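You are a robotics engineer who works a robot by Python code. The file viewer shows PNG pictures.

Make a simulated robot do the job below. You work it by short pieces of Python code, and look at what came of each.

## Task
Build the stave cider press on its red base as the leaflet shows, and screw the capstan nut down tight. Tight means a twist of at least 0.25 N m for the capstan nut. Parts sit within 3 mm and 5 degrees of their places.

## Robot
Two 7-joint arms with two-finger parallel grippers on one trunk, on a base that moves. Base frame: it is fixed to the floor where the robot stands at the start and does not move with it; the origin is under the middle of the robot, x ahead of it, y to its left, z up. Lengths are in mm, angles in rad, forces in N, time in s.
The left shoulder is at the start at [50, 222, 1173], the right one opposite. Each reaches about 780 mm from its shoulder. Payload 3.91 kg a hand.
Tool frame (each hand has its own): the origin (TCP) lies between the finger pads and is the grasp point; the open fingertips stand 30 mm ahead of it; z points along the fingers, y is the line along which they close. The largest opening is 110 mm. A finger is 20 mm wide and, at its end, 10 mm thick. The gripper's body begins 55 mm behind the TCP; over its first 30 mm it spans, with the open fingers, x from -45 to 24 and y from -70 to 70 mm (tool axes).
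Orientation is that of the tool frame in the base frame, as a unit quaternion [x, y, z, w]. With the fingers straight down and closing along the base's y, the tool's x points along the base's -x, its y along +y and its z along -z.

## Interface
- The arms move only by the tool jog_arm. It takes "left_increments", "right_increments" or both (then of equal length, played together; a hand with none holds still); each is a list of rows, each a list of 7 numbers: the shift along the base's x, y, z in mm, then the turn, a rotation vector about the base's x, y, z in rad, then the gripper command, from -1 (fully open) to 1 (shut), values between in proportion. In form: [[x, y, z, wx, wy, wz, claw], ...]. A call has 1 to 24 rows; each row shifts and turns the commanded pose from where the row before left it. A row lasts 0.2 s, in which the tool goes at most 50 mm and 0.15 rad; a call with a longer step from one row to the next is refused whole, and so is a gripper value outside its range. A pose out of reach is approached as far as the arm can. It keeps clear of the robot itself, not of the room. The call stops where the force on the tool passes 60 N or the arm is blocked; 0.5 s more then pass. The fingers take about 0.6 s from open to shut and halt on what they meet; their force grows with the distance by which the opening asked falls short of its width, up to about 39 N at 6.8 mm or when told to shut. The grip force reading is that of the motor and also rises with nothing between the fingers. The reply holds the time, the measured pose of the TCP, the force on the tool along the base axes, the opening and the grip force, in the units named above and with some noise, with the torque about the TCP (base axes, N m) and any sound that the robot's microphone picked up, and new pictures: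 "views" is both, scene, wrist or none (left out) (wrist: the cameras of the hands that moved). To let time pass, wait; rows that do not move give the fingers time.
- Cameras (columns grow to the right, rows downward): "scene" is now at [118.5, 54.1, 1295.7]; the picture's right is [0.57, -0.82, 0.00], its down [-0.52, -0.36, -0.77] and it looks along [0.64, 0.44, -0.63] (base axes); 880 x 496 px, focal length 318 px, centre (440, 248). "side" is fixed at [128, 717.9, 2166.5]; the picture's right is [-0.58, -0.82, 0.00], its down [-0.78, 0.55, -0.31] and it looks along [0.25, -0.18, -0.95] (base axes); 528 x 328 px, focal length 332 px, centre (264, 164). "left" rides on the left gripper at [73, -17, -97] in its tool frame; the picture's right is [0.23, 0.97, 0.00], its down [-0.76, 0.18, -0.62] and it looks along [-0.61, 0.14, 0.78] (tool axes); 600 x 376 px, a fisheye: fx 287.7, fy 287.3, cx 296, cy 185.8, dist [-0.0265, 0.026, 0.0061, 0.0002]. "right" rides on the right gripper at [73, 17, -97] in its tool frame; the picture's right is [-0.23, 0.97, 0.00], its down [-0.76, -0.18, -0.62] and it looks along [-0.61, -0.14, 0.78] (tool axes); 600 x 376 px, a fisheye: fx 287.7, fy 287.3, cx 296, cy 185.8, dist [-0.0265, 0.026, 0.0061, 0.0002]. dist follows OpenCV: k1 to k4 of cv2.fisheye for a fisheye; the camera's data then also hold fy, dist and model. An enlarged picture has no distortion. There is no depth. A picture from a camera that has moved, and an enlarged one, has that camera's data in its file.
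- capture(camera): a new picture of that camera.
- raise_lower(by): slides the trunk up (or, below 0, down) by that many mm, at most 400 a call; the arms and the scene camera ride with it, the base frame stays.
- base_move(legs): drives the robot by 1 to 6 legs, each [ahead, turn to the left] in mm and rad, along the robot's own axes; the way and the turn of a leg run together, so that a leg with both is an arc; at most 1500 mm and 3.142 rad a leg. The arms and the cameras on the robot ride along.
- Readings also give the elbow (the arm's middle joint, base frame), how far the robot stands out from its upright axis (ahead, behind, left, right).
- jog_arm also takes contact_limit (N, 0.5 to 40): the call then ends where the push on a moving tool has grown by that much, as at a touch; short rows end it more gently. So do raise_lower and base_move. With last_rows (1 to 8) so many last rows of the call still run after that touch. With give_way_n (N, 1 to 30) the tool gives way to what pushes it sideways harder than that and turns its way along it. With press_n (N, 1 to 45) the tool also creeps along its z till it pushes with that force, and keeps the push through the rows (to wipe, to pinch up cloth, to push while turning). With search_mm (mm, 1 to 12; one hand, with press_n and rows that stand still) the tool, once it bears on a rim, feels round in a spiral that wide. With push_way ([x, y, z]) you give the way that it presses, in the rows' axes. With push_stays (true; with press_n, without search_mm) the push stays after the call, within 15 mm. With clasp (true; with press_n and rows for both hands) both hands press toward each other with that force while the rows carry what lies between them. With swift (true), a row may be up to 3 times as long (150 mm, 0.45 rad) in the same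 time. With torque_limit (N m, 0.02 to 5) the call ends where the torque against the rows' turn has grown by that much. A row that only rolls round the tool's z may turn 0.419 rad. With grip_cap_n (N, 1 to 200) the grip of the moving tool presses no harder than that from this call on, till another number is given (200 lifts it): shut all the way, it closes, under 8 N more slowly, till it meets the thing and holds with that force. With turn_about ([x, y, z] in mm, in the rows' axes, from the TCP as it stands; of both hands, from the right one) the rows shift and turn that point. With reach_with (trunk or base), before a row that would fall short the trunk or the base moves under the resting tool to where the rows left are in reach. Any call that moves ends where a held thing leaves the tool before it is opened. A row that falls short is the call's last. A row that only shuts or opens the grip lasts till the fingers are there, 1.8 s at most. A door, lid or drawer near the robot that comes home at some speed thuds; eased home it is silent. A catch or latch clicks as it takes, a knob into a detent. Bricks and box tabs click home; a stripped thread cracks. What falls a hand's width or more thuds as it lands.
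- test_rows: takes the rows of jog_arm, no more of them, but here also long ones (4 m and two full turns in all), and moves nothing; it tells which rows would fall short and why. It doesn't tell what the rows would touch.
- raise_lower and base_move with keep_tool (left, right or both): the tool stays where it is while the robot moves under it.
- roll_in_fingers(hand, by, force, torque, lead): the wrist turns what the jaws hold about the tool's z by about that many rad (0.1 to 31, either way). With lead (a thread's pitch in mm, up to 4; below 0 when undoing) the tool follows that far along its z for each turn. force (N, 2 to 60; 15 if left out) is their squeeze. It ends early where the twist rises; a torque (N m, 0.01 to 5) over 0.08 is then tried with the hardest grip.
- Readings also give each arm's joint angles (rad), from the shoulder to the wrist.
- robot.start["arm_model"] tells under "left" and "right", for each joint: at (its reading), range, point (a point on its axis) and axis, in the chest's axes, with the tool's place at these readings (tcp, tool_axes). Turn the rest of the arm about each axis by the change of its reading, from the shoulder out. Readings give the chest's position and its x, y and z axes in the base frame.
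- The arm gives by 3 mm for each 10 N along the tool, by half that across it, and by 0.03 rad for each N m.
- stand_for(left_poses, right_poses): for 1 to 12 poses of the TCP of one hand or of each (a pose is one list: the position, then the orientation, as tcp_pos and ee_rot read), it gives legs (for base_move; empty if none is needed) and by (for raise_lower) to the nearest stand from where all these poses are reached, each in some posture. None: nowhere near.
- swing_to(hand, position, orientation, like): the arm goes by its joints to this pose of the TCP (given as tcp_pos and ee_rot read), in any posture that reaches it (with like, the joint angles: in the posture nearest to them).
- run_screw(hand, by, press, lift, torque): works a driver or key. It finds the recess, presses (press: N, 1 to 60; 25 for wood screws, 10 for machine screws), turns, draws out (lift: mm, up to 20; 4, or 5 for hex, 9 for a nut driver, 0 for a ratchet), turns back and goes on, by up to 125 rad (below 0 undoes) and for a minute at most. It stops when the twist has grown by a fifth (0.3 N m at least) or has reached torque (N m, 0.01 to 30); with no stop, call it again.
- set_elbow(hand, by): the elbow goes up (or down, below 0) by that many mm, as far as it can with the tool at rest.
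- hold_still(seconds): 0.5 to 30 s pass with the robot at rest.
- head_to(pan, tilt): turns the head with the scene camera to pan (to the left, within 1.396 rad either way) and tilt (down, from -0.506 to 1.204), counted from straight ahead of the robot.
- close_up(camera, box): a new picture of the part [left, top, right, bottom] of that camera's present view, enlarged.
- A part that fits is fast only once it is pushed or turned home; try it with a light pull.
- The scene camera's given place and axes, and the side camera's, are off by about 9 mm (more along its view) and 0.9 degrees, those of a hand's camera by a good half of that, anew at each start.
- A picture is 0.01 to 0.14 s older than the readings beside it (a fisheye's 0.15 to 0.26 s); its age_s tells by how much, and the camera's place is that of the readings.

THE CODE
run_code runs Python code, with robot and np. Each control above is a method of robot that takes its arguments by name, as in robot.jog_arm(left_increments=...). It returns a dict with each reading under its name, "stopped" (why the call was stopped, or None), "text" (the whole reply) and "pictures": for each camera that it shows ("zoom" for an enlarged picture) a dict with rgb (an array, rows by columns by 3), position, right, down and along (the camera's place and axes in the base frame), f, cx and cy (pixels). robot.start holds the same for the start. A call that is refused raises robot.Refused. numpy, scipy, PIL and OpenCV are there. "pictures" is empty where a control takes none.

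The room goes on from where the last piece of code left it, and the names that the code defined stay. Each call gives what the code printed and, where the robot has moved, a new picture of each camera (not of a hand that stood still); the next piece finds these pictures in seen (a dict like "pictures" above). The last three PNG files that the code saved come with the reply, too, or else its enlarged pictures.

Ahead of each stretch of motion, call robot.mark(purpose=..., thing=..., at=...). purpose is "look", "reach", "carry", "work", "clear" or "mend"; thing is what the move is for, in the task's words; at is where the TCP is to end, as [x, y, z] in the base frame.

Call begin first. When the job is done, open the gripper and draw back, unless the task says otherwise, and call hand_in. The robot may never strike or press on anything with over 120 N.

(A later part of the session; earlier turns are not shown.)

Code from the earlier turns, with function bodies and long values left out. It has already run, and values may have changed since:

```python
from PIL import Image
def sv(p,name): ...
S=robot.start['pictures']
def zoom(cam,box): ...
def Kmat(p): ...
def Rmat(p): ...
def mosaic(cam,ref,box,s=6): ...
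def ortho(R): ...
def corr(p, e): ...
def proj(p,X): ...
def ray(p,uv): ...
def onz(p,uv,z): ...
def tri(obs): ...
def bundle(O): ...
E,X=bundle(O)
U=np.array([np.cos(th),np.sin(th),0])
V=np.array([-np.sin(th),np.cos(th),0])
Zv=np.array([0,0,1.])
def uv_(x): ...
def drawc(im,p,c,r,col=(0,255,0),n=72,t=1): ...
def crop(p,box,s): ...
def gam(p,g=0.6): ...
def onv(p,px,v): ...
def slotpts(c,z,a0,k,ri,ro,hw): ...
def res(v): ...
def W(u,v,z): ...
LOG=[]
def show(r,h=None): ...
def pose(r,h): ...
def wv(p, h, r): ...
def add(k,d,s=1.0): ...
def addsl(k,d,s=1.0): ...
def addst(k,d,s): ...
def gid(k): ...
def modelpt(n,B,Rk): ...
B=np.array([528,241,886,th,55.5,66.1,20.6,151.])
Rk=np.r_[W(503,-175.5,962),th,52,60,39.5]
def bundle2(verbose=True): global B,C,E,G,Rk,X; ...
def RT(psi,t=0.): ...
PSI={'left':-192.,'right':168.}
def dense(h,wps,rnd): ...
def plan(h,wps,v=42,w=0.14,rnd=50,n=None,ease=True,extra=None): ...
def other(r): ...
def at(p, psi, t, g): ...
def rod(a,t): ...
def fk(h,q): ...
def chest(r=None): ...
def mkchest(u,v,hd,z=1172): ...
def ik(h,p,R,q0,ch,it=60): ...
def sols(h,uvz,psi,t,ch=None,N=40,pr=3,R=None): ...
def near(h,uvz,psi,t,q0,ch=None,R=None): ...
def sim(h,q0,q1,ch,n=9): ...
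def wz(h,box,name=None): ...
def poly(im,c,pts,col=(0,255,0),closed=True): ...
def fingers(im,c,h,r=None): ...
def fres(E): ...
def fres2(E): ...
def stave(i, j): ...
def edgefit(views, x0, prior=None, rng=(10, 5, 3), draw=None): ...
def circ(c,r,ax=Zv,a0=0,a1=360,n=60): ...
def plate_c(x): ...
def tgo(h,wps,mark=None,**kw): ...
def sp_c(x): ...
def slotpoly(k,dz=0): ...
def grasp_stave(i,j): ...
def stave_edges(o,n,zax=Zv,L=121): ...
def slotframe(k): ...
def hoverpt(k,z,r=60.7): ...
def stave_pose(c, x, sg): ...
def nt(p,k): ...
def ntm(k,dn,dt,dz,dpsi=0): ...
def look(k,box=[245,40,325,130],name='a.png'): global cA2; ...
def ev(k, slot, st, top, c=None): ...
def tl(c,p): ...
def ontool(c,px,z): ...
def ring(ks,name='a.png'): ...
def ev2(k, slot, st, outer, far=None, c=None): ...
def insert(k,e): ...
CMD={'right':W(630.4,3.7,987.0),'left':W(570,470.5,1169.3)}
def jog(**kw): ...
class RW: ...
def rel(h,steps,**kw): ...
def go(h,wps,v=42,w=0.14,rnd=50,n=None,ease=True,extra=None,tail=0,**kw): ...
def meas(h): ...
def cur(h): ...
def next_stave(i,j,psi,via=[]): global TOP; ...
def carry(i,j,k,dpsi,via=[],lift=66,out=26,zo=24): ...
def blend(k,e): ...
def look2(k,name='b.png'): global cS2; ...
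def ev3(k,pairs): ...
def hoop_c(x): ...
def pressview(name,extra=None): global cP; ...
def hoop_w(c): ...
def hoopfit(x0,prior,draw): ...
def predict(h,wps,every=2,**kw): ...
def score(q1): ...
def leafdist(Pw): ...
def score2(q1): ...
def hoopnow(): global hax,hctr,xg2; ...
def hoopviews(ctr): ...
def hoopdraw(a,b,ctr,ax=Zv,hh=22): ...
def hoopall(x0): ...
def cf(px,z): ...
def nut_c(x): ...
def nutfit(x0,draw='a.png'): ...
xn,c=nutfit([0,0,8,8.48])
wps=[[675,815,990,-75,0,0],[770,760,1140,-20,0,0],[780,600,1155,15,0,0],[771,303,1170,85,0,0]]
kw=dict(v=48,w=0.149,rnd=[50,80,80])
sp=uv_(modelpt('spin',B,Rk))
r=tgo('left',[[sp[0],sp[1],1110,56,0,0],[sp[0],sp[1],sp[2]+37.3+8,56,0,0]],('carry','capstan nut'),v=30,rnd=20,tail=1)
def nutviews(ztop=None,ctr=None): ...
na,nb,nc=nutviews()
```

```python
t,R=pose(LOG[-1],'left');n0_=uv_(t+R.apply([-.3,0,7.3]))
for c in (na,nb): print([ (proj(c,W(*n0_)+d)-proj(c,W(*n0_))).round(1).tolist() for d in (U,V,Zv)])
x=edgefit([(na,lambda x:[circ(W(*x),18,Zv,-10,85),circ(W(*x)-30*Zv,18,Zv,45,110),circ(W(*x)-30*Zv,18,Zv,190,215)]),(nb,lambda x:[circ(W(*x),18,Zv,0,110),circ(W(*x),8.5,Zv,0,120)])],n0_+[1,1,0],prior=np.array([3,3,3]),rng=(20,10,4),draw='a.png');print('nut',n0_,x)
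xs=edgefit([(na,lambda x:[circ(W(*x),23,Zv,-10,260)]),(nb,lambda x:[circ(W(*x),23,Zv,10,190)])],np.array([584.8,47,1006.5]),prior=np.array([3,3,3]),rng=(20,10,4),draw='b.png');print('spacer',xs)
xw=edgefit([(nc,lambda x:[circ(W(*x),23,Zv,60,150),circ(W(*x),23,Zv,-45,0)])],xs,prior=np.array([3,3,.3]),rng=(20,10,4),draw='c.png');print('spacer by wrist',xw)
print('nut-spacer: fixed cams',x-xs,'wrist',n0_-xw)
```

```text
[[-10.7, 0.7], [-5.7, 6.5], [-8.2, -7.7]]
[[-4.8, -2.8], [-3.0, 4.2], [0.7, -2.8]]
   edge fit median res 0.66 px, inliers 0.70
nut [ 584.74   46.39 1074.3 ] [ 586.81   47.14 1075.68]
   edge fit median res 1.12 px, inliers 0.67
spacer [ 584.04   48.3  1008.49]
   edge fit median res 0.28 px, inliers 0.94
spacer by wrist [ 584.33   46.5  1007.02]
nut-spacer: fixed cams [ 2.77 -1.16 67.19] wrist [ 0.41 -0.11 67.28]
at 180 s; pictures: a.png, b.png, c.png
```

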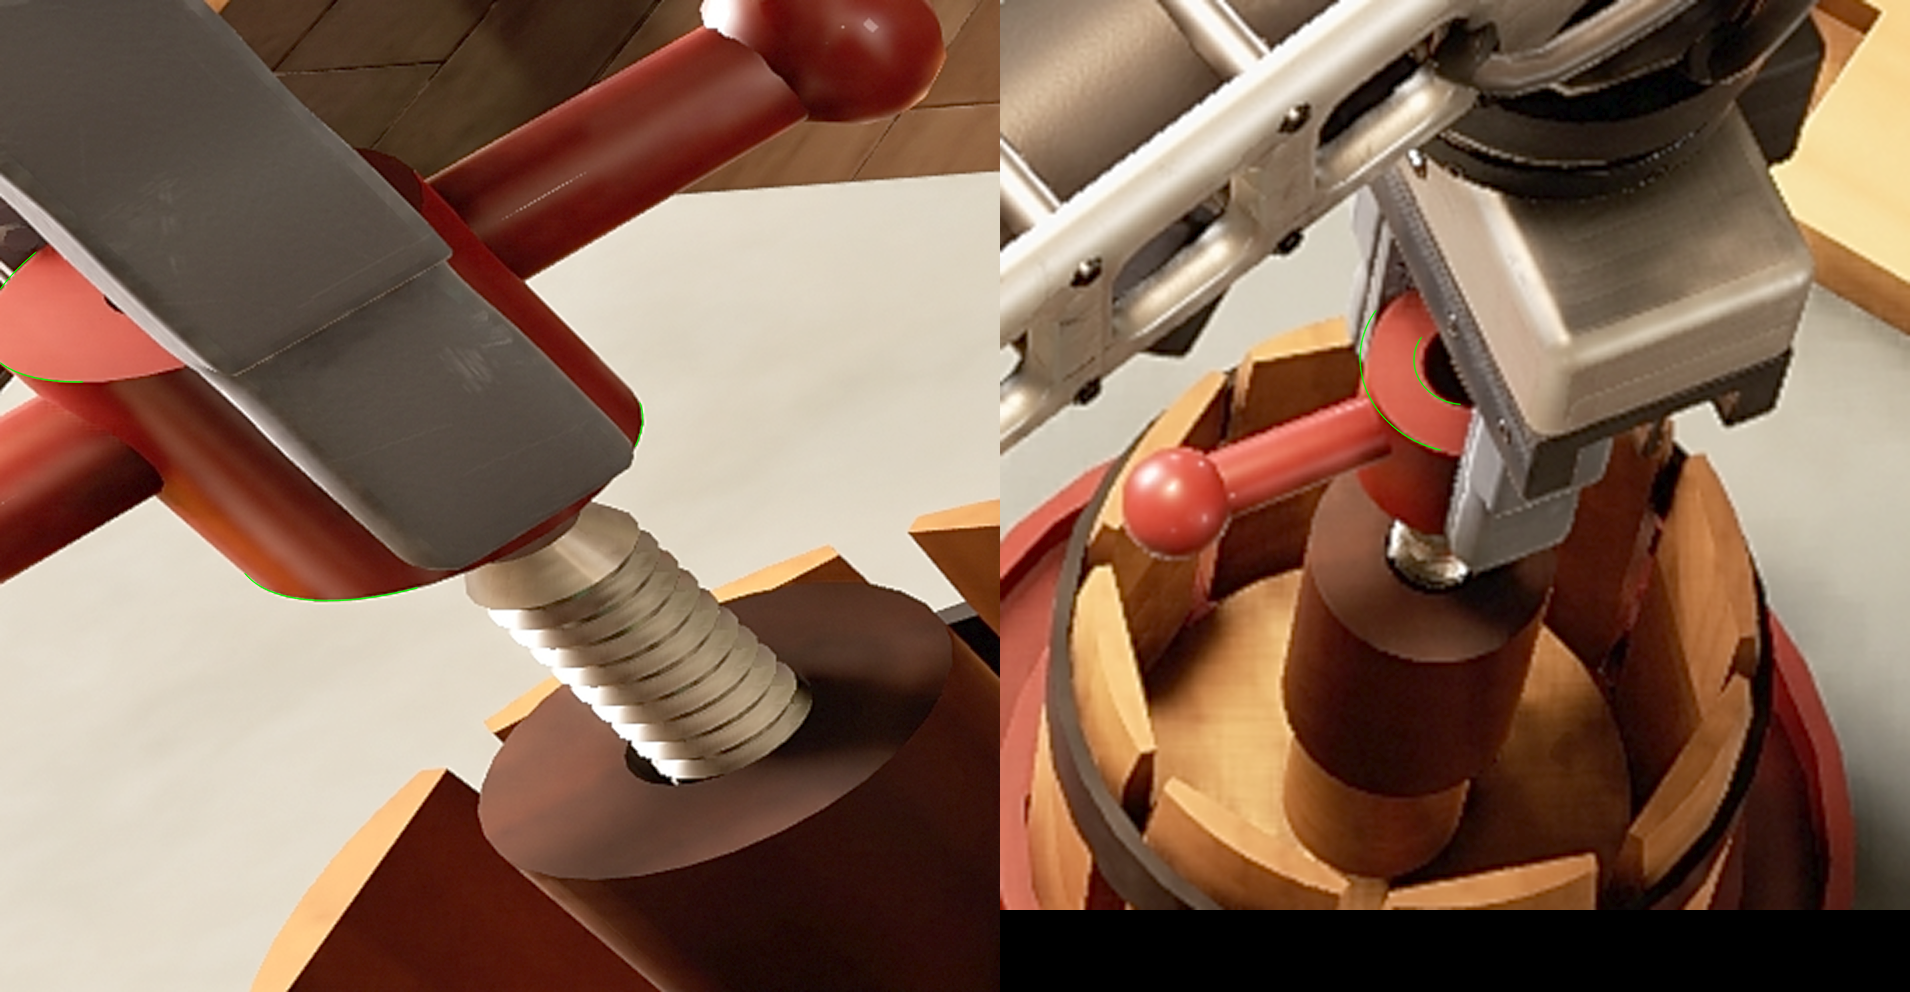

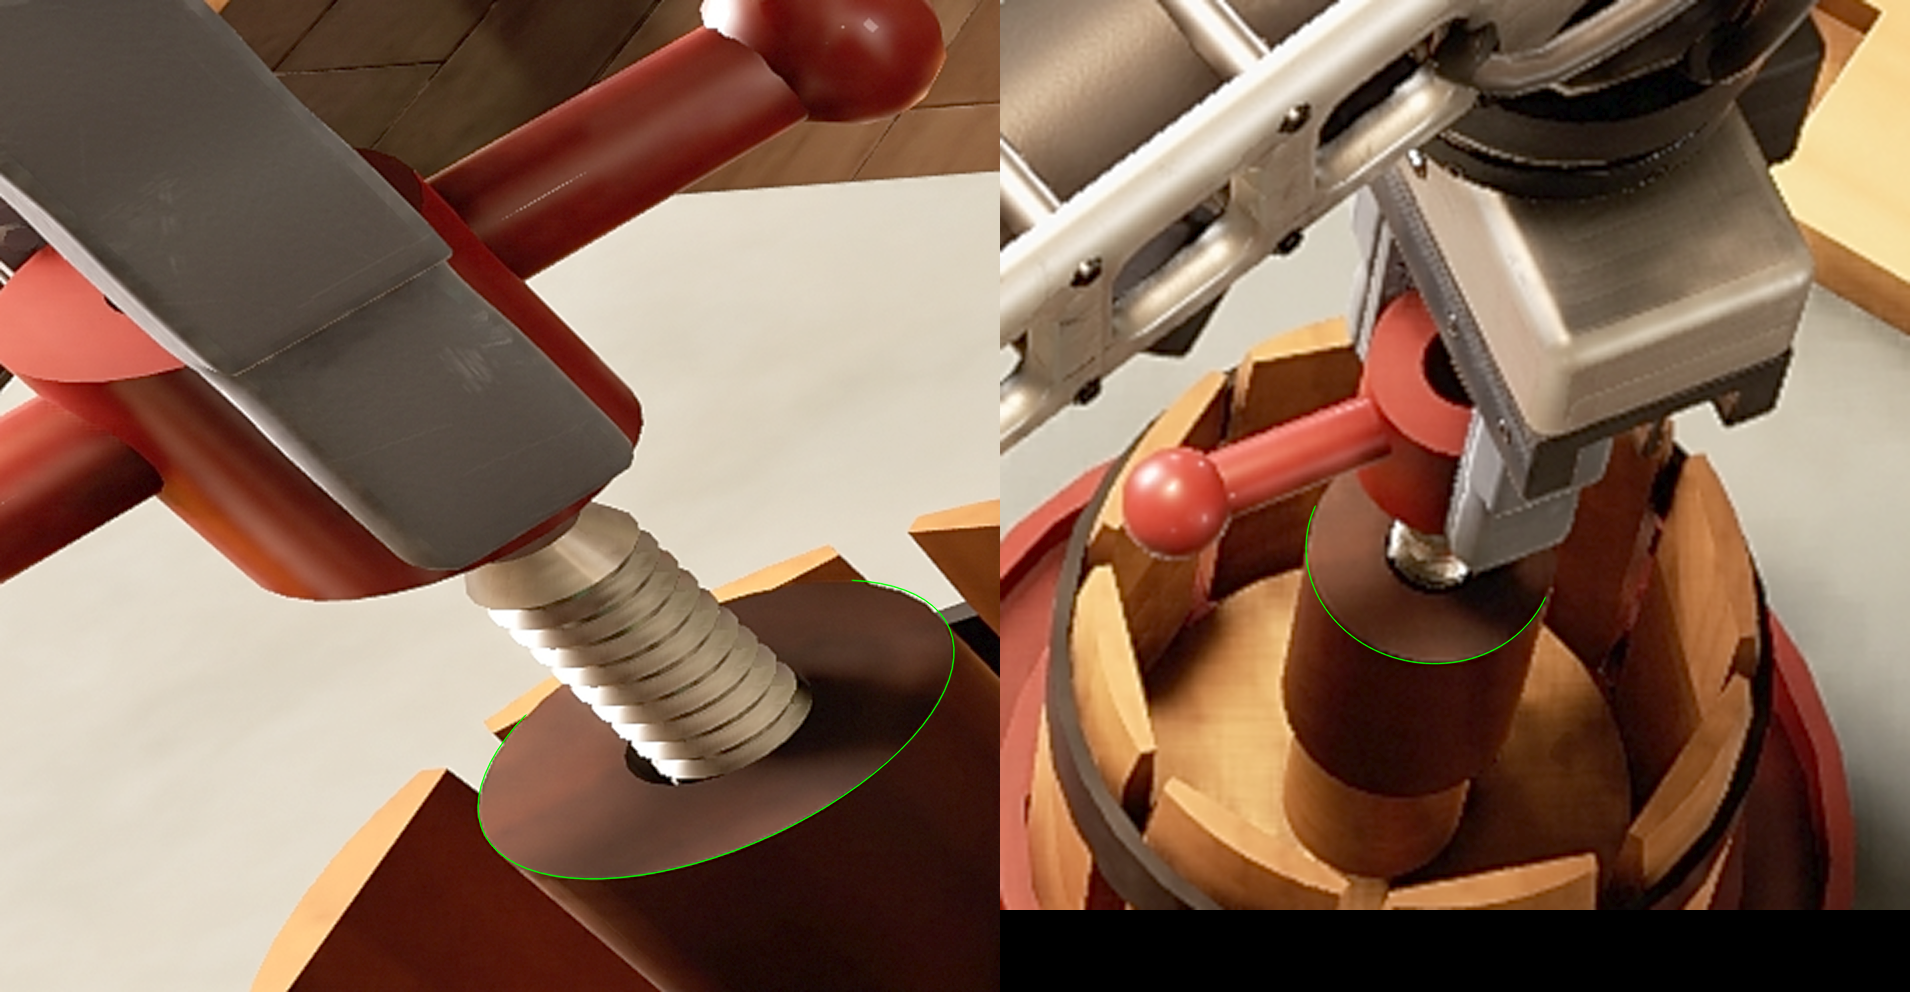

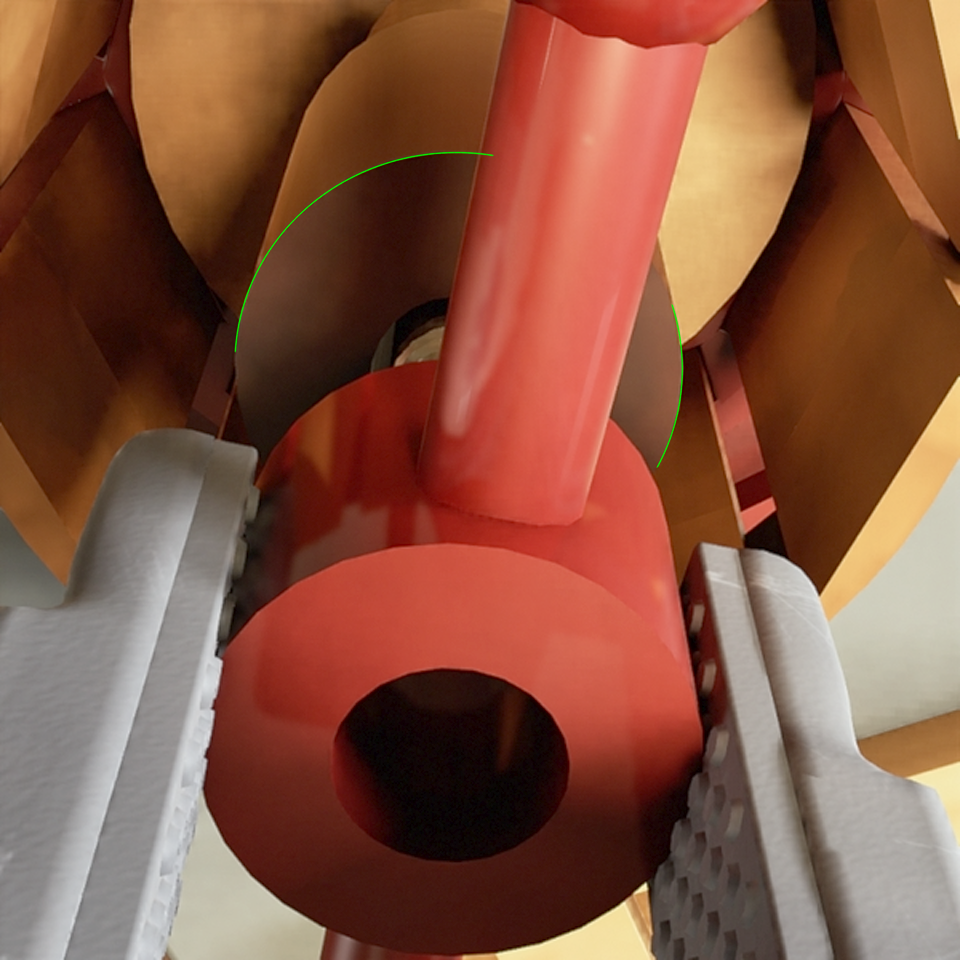

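```python
r=rel('left',[[-1.1,-.8,-4],[0,0,-4],[0,0,-3],[0,0,-2],[0,0,-2],[0,0,-2],[0,0,-2],[0,0,-2],[0,0,-2],[0,0,-2],[0,0,-2],[0,0,-2]],contact_limit=6)
na,nb,nc=nutviews()
```

```text
follow error [ 0.92 -0.17  2.71]
t 182.7 stopped None robot [11.2, 560.9, -0.973] chest [13.3, 559.1, 1227.1]
left uvz [ 584.19   45.27 1056.2 ] x [0.56, 0.829, 0.007] z [0.005, 0.006, -1.0] F [3.08 2.8  1.1 ] T [ 0.04  0.06 -0.03] w 34.1 g 38.8
   q [1.602, 0.661, -1.564, 1.23, -1.559, 1.609, 2.875] elbow [ 658.33  322.17 1235.9 ]
  >> left joints allow a turn about the tool's z of: [5.76, 0.0]
at 183 s; pictures: scene, left, side, a.png, b.png, c.png
```

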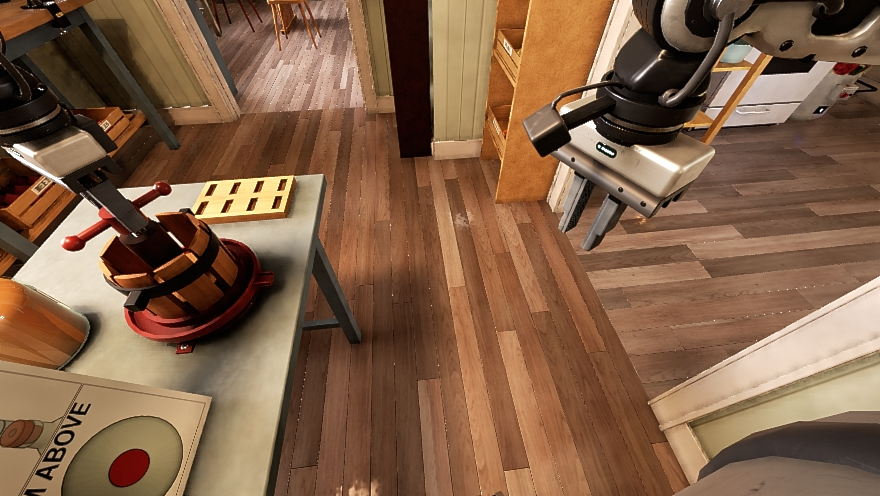

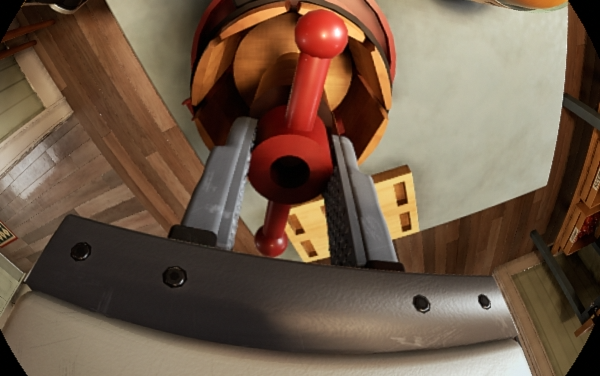

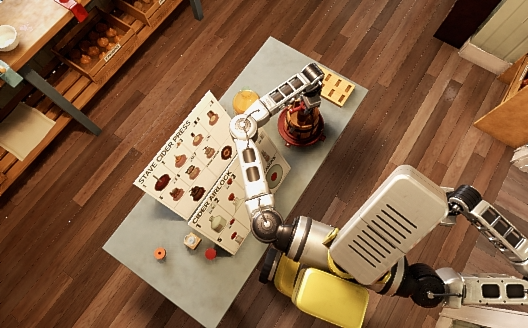

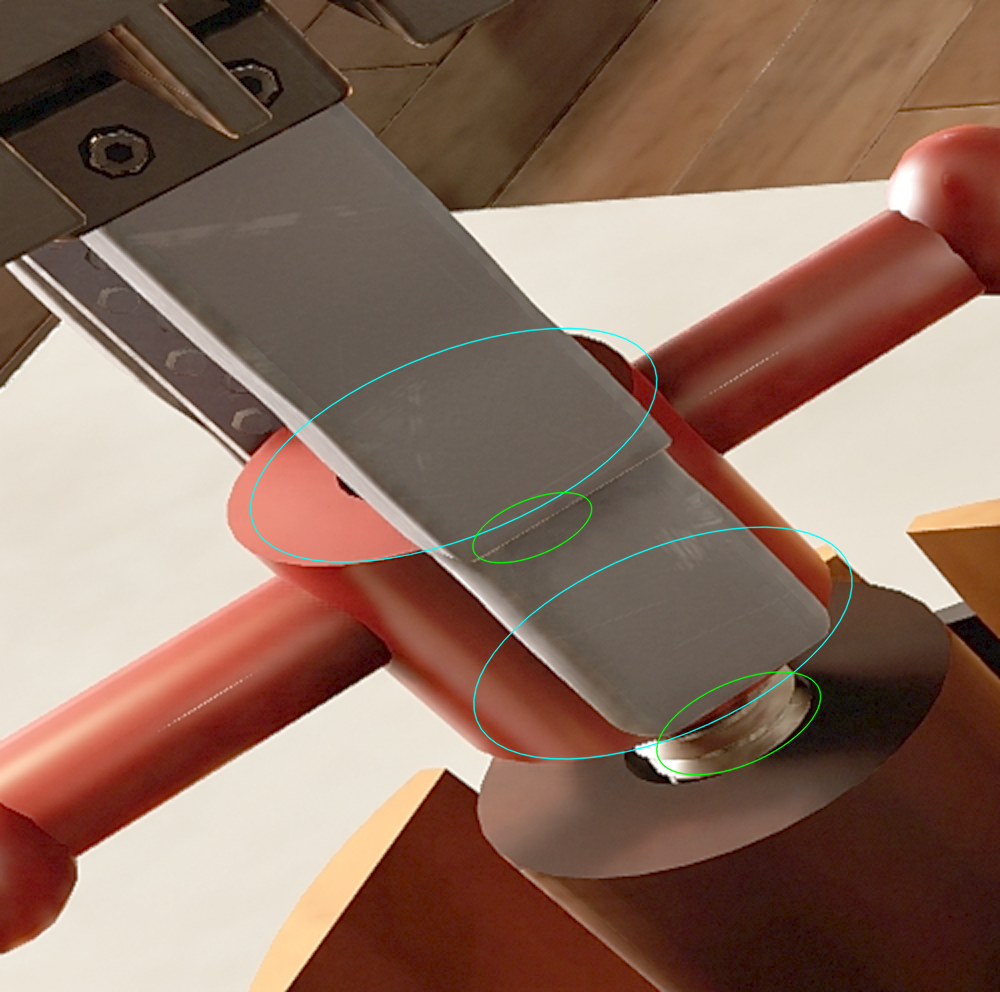

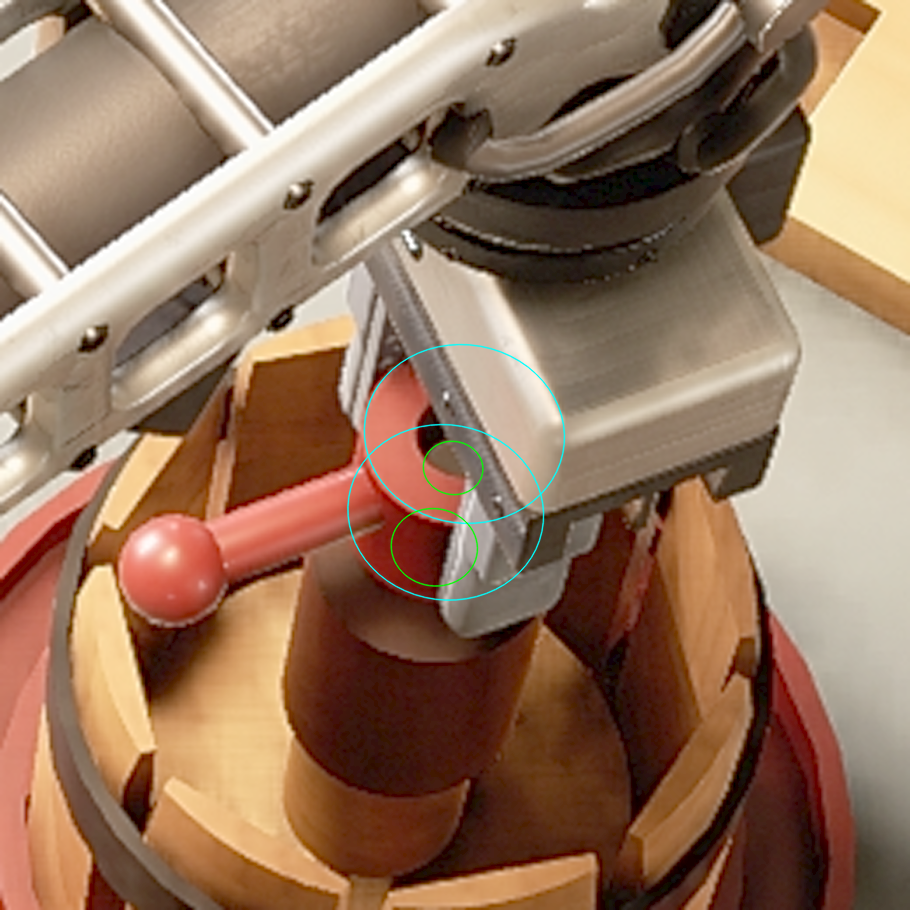

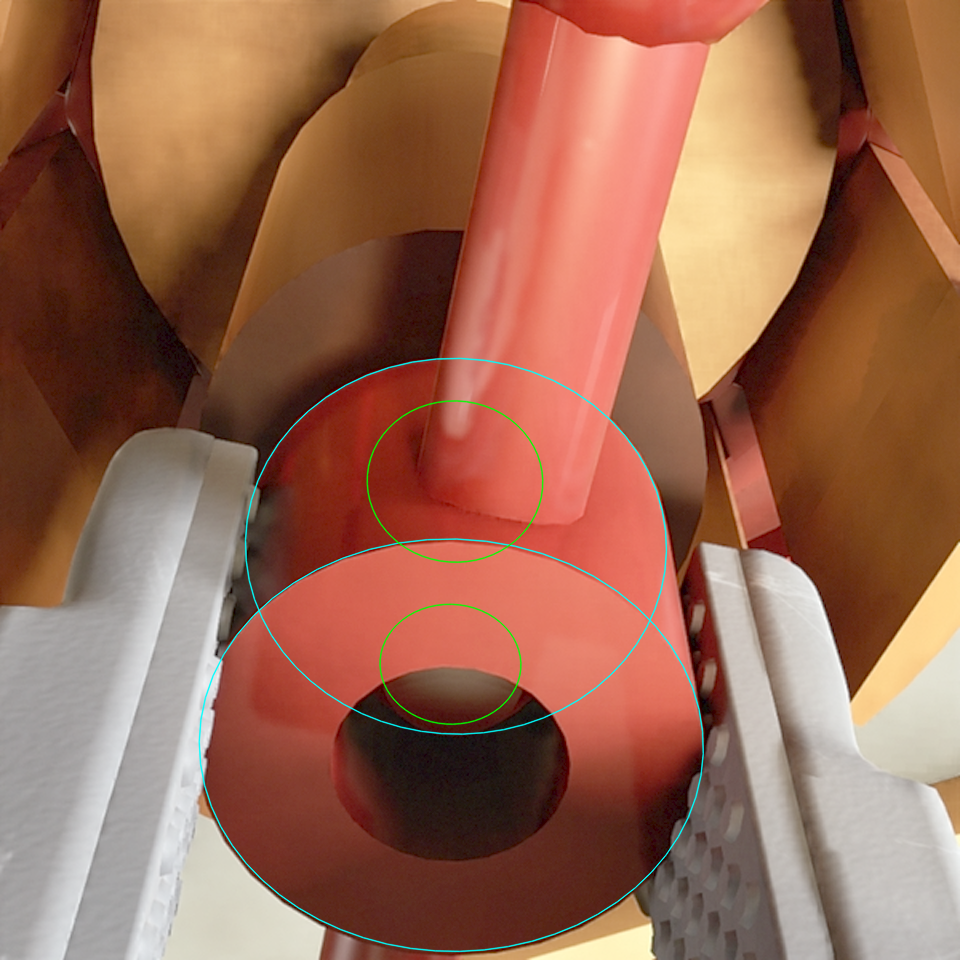

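```python
robot.mark(purpose='work',thing='capstan nut',at=W(584.3,46,1053).tolist())
st=[[.4,.4,0,-8]]+[[0,0,-.14,-18]]*17+[[0,0,0,-6]]
r=rel('left',st,press_n=4,torque_limit=0.4)
xn,c=nutfit(xn,None);na,nb,nc=nutviews()
```

```text
follow error [-0.58 -0.72  2.05]
t 187.0 stopped None robot [11.2, 560.9, -0.973] chest [13.4, 558.8, 1227.1]
left uvz [ 583.26   45.08 1053.7 ] x [-0.109, 0.994, 0.003] z [0.0, 0.003, -1.0] F [ 2.24 -0.3   0.6 ] T [-0.01 -0.02  0.06] w 34.1 g 38.4
   q [1.564, 0.663, -1.504, 1.23, -1.595, 1.632, -2.705] elbow [ 659.74  321.96 1225.8 ]
  >> left joints allow a turn about the tool's z of: [0.175, -5.585]
   edge fit median res 0.21 px, inliers 0.91
[-0.11 -0.12  6.49  8.52]
at 187 s; pictures: scene, left, side, a.png, b.png, c.png
```

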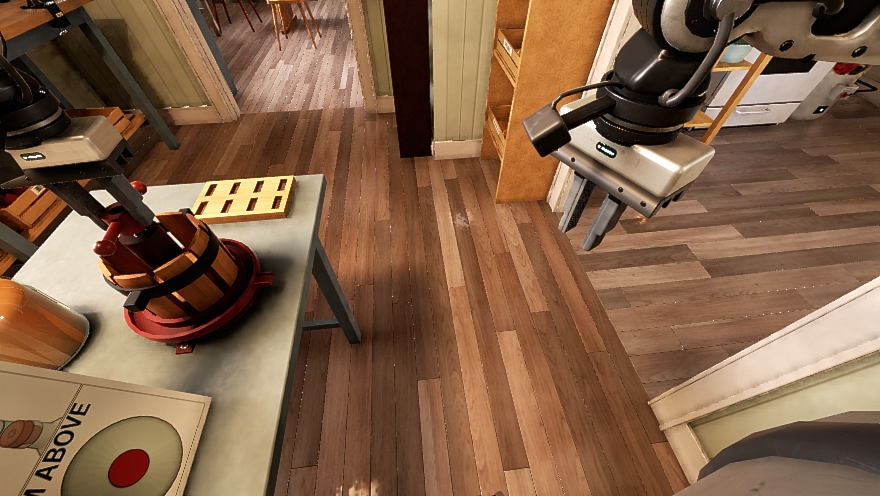

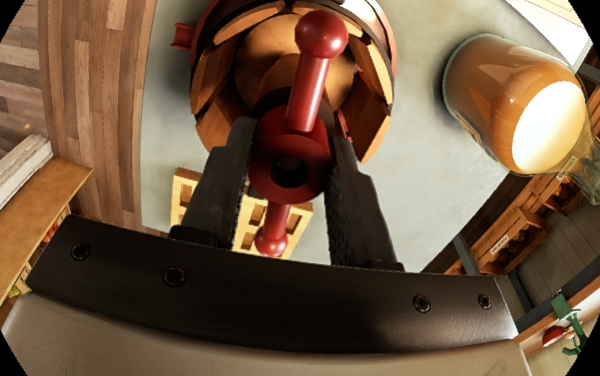

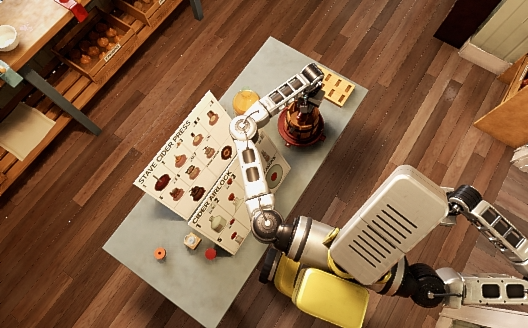

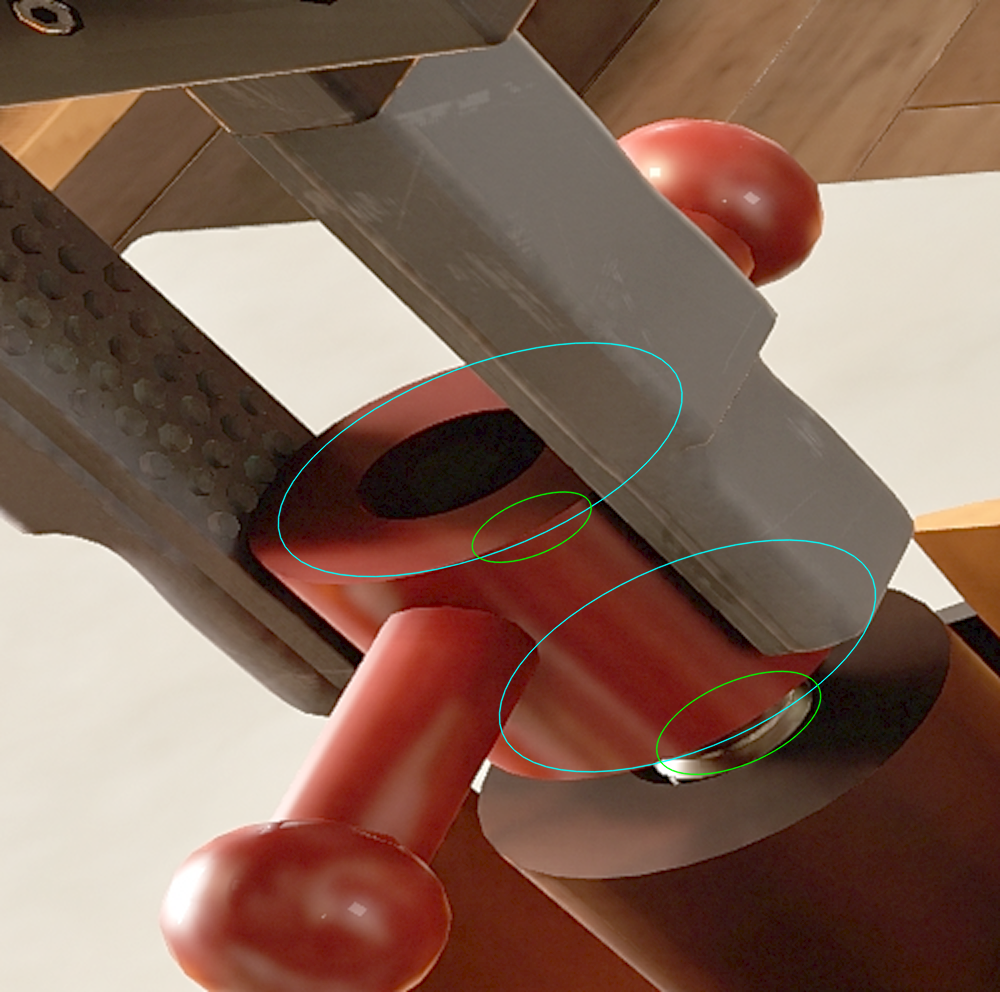

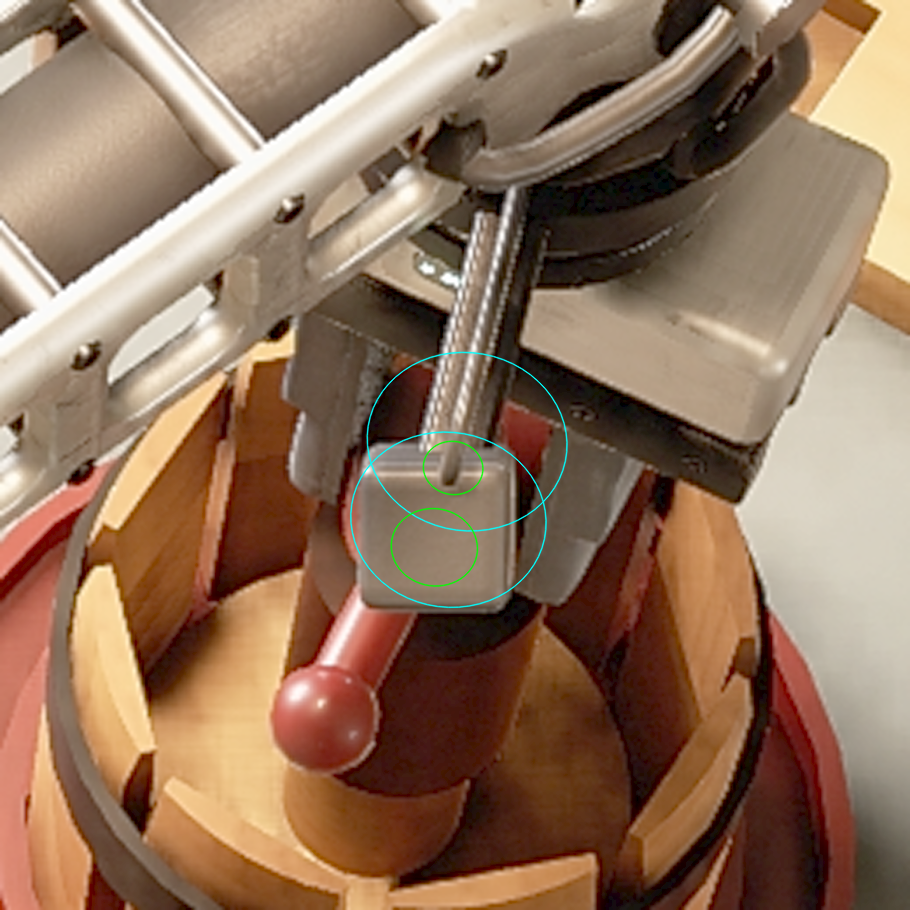

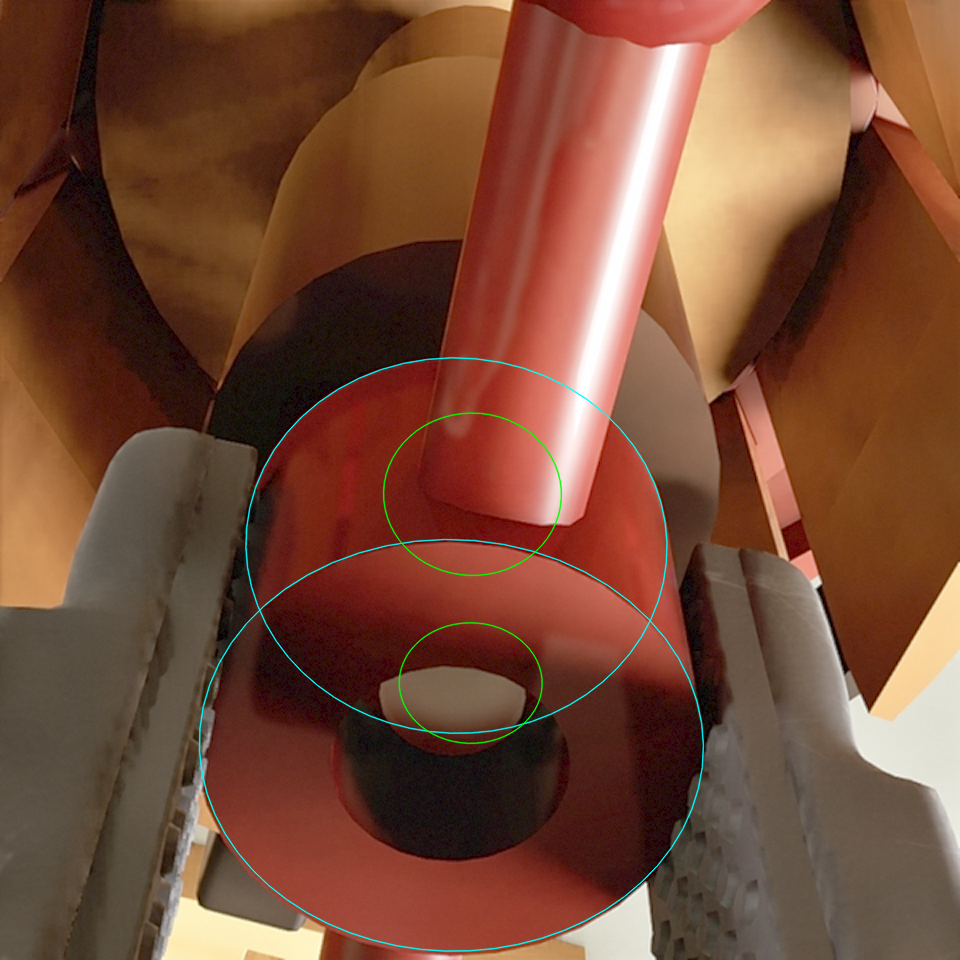

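```python
AX=np.array([584.3,46.0])
def cpt(a,r_=38.5): return AX+r_*np.array([np.cos(np.radians(a)),np.sin(np.radians(a))])
CMD['left']=W(584.0,45.7,1052.7)
robot.mark(purpose='work',thing='capstan nut',at=W(*cpt(155),1051).tolist())
r=rel('left',[[0,0,0,0,46]]);c0=cur('left');ps=c0[3]
r=go('left',[[c0[0],c0[1],1092,ps,0,46],[*((cpt(155)+AX)/2),1096,ps+10,0,20],[*cpt(155),1092,ps+20,0,1],[*cpt(155),1051,ps+25,0,1]],v=16,rnd=8)
def gap(draw='a.png'):
    p=proj(corr(robot.capture(camera='scene')['pictures']['scene'],E['scene']),np.r_[B[:2],1025]);a=crop(corr(zoom('scene',[p[0]-73.3,p[1]-41.3,p[0]+73.3,p[1]+41.3]),E['scene']),[90,0,790,496],2)
    sv(gam(a,.55),draw);return a
a=gap()
```

```text
follow error [-0.81 -0.8   1.2 ]
t 188.0 stopped None robot [11.2, 560.8, -0.973] chest [12.0, 558.7, 1228.3]
left uvz [ 583.19   44.9  1053.9 ] x [-0.106, 0.994, 0.004] z [-0.001, 0.004, -1.0] F [ 0.21 -0.29  0.2 ] T [-0.   -0.01  0.01] w 46.1 g 0.1
   q [1.564, 0.663, -1.504, 1.23, -1.595, 1.63, -2.71] elbow [ 659.74  321.96 1225.8 ]
  >> left_mean force: [0.08, 0.34, -0.74]
  >> right_mean force: [0.25, 0.14, 0.24]
  >> left joints allow a turn about the tool's z of: [0.175, -5.585]
   follow error [-1.49 -0.09 -1.5 ]
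t 190.2 stopped None robot [11.2, 560.9, -0.973] chest [12.0, 558.7, 1228.3]
left uvz [ 547.92   62.18 1049.5 ] x [-0.519, 0.855, -0.001] z [0.008, 0.004, -1.0] F [-0.01 -1.17 -0.3 ] T [-0.    0.02 -0.01] w 0.1 g 30.8
   q [1.548, 0.681, -1.497, 1.395, -1.604, 1.63, -2.126] elbow [ 659.34  325.74 1226.9 ]
  >> left joints allow a turn about the tool's z of: [0.873, -5.061]
at 190 s; pictures: scene, left, side, a.png
```

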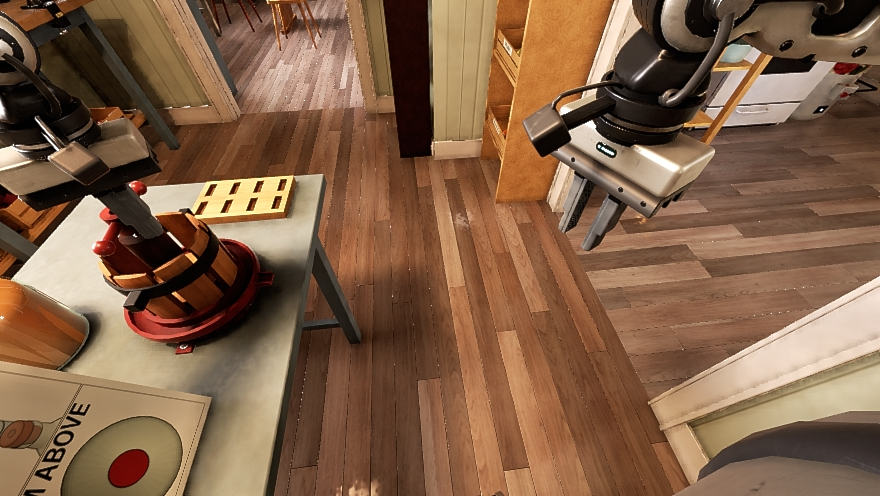

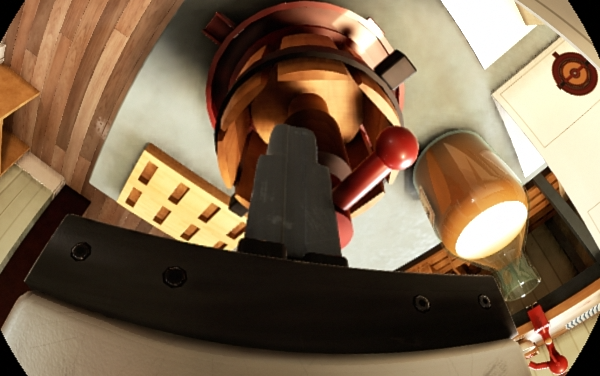

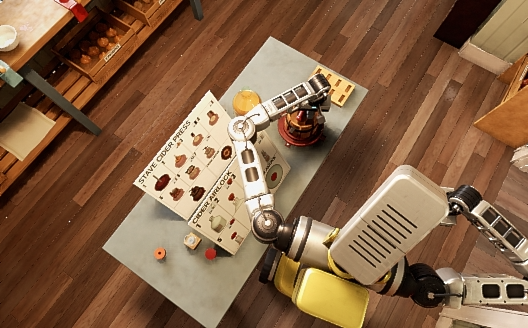

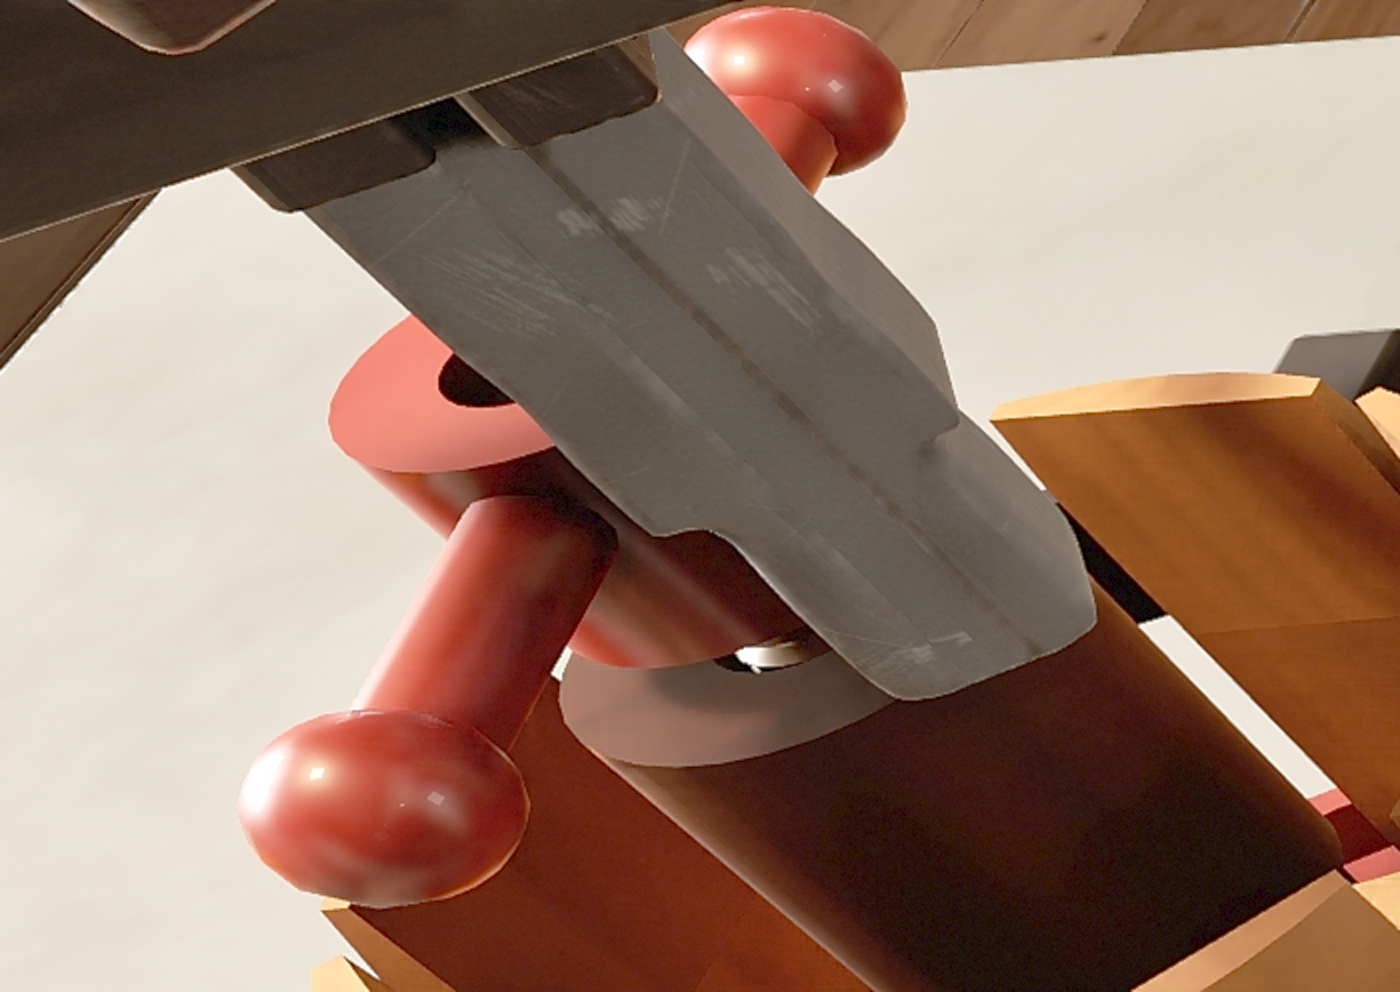

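```python
def nutgap(a,z0,draw='b.png'):
    xs=edgefit([(a,lambda x:[circ(W(x[0],x[1],1006.8),23.1,Zv,10,200)])],np.array([585,47.2]),prior=np.array([2,2]),rng=(20,10,4))
    ctr=xs-[0.5,0.9]
    x=edgefit([(a,lambda x:[circ(W(*ctr,x[0]),18,Zv,40,150),circ(W(*ctr,x[0]+x[1]),18,Zv,-30,110),circ(W(*xs,1006.8),23.1,Zv,10,200)])],np.array([z0,30.]),prior=np.array([5,1]),rng=(24,10,4),draw=draw)
    print('spacer',xs,'gap %.2f height %.2f'%(x[0]-1006.8,x[1]));return x[0]-1006.8
g0=nutgap(a,1016.5,None)
def spin(a0,steps,dpsi):
    an=a0-np.r_[0,np.cumsum(steps)];st=[[*(cpt(an[i+1])-cpt(an[i])),-steps[i]/360*2,dpsi] for i in range(len(steps))]
    rows=[[*map(float,W(*s[:3])),0,0,float(np.radians(s[3])),1-1/55] for s in st];t=robot.test_rows(left_increments=rows)['text'];print(t)
    if 'short' in t: return a0
    robot.mark(purpose='work',thing='capstan nut',at=W(*cpt(an[-1]),1047).tolist());rel('left',st);return an[-1]
ang=spin(155,[12,16,20]+[26]*19+[20,12],7.5);print(ang)
a=gap();g1=nutgap(a,1012)
```

```text
edge fit median res 0.14 px, inliers 0.90
   edge fit median res 0.54 px, inliers 0.73
spacer [585.92  46.6 ] gap 9.53 height 30.26
every row is in reach
   follow error [ 0.94 -0.53 -1.51]
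t 195.5 stopped None robot [11.2, 560.8, -0.973] chest [12.0, 558.7, 1228.5]
left uvz [ 604.77   12.45 1046.  ] x [0.515, -0.857, -0.004] z [-0.003, 0.003, -1.0] F [ 0.28 -0.96  1.2 ] T [ 0.01 -0.01 -0.02] w 0.1 g 30.4
   q [1.543, 0.545, -1.471, 0.946, -1.637, 1.63, 0.698] elbow [ 631.9   297.26 1222.3 ]
  >> left joints allow a turn about the tool's z of: [3.665, -2.269]
-419
   edge fit median res 0.25 px, inliers 0.89
   edge fit median res 0.45 px, inliers 0.88
spacer [586.3   46.52] gap 5.08 height 30.10
at 195 s; pictures: scene, left, side, a.png, b.png
```

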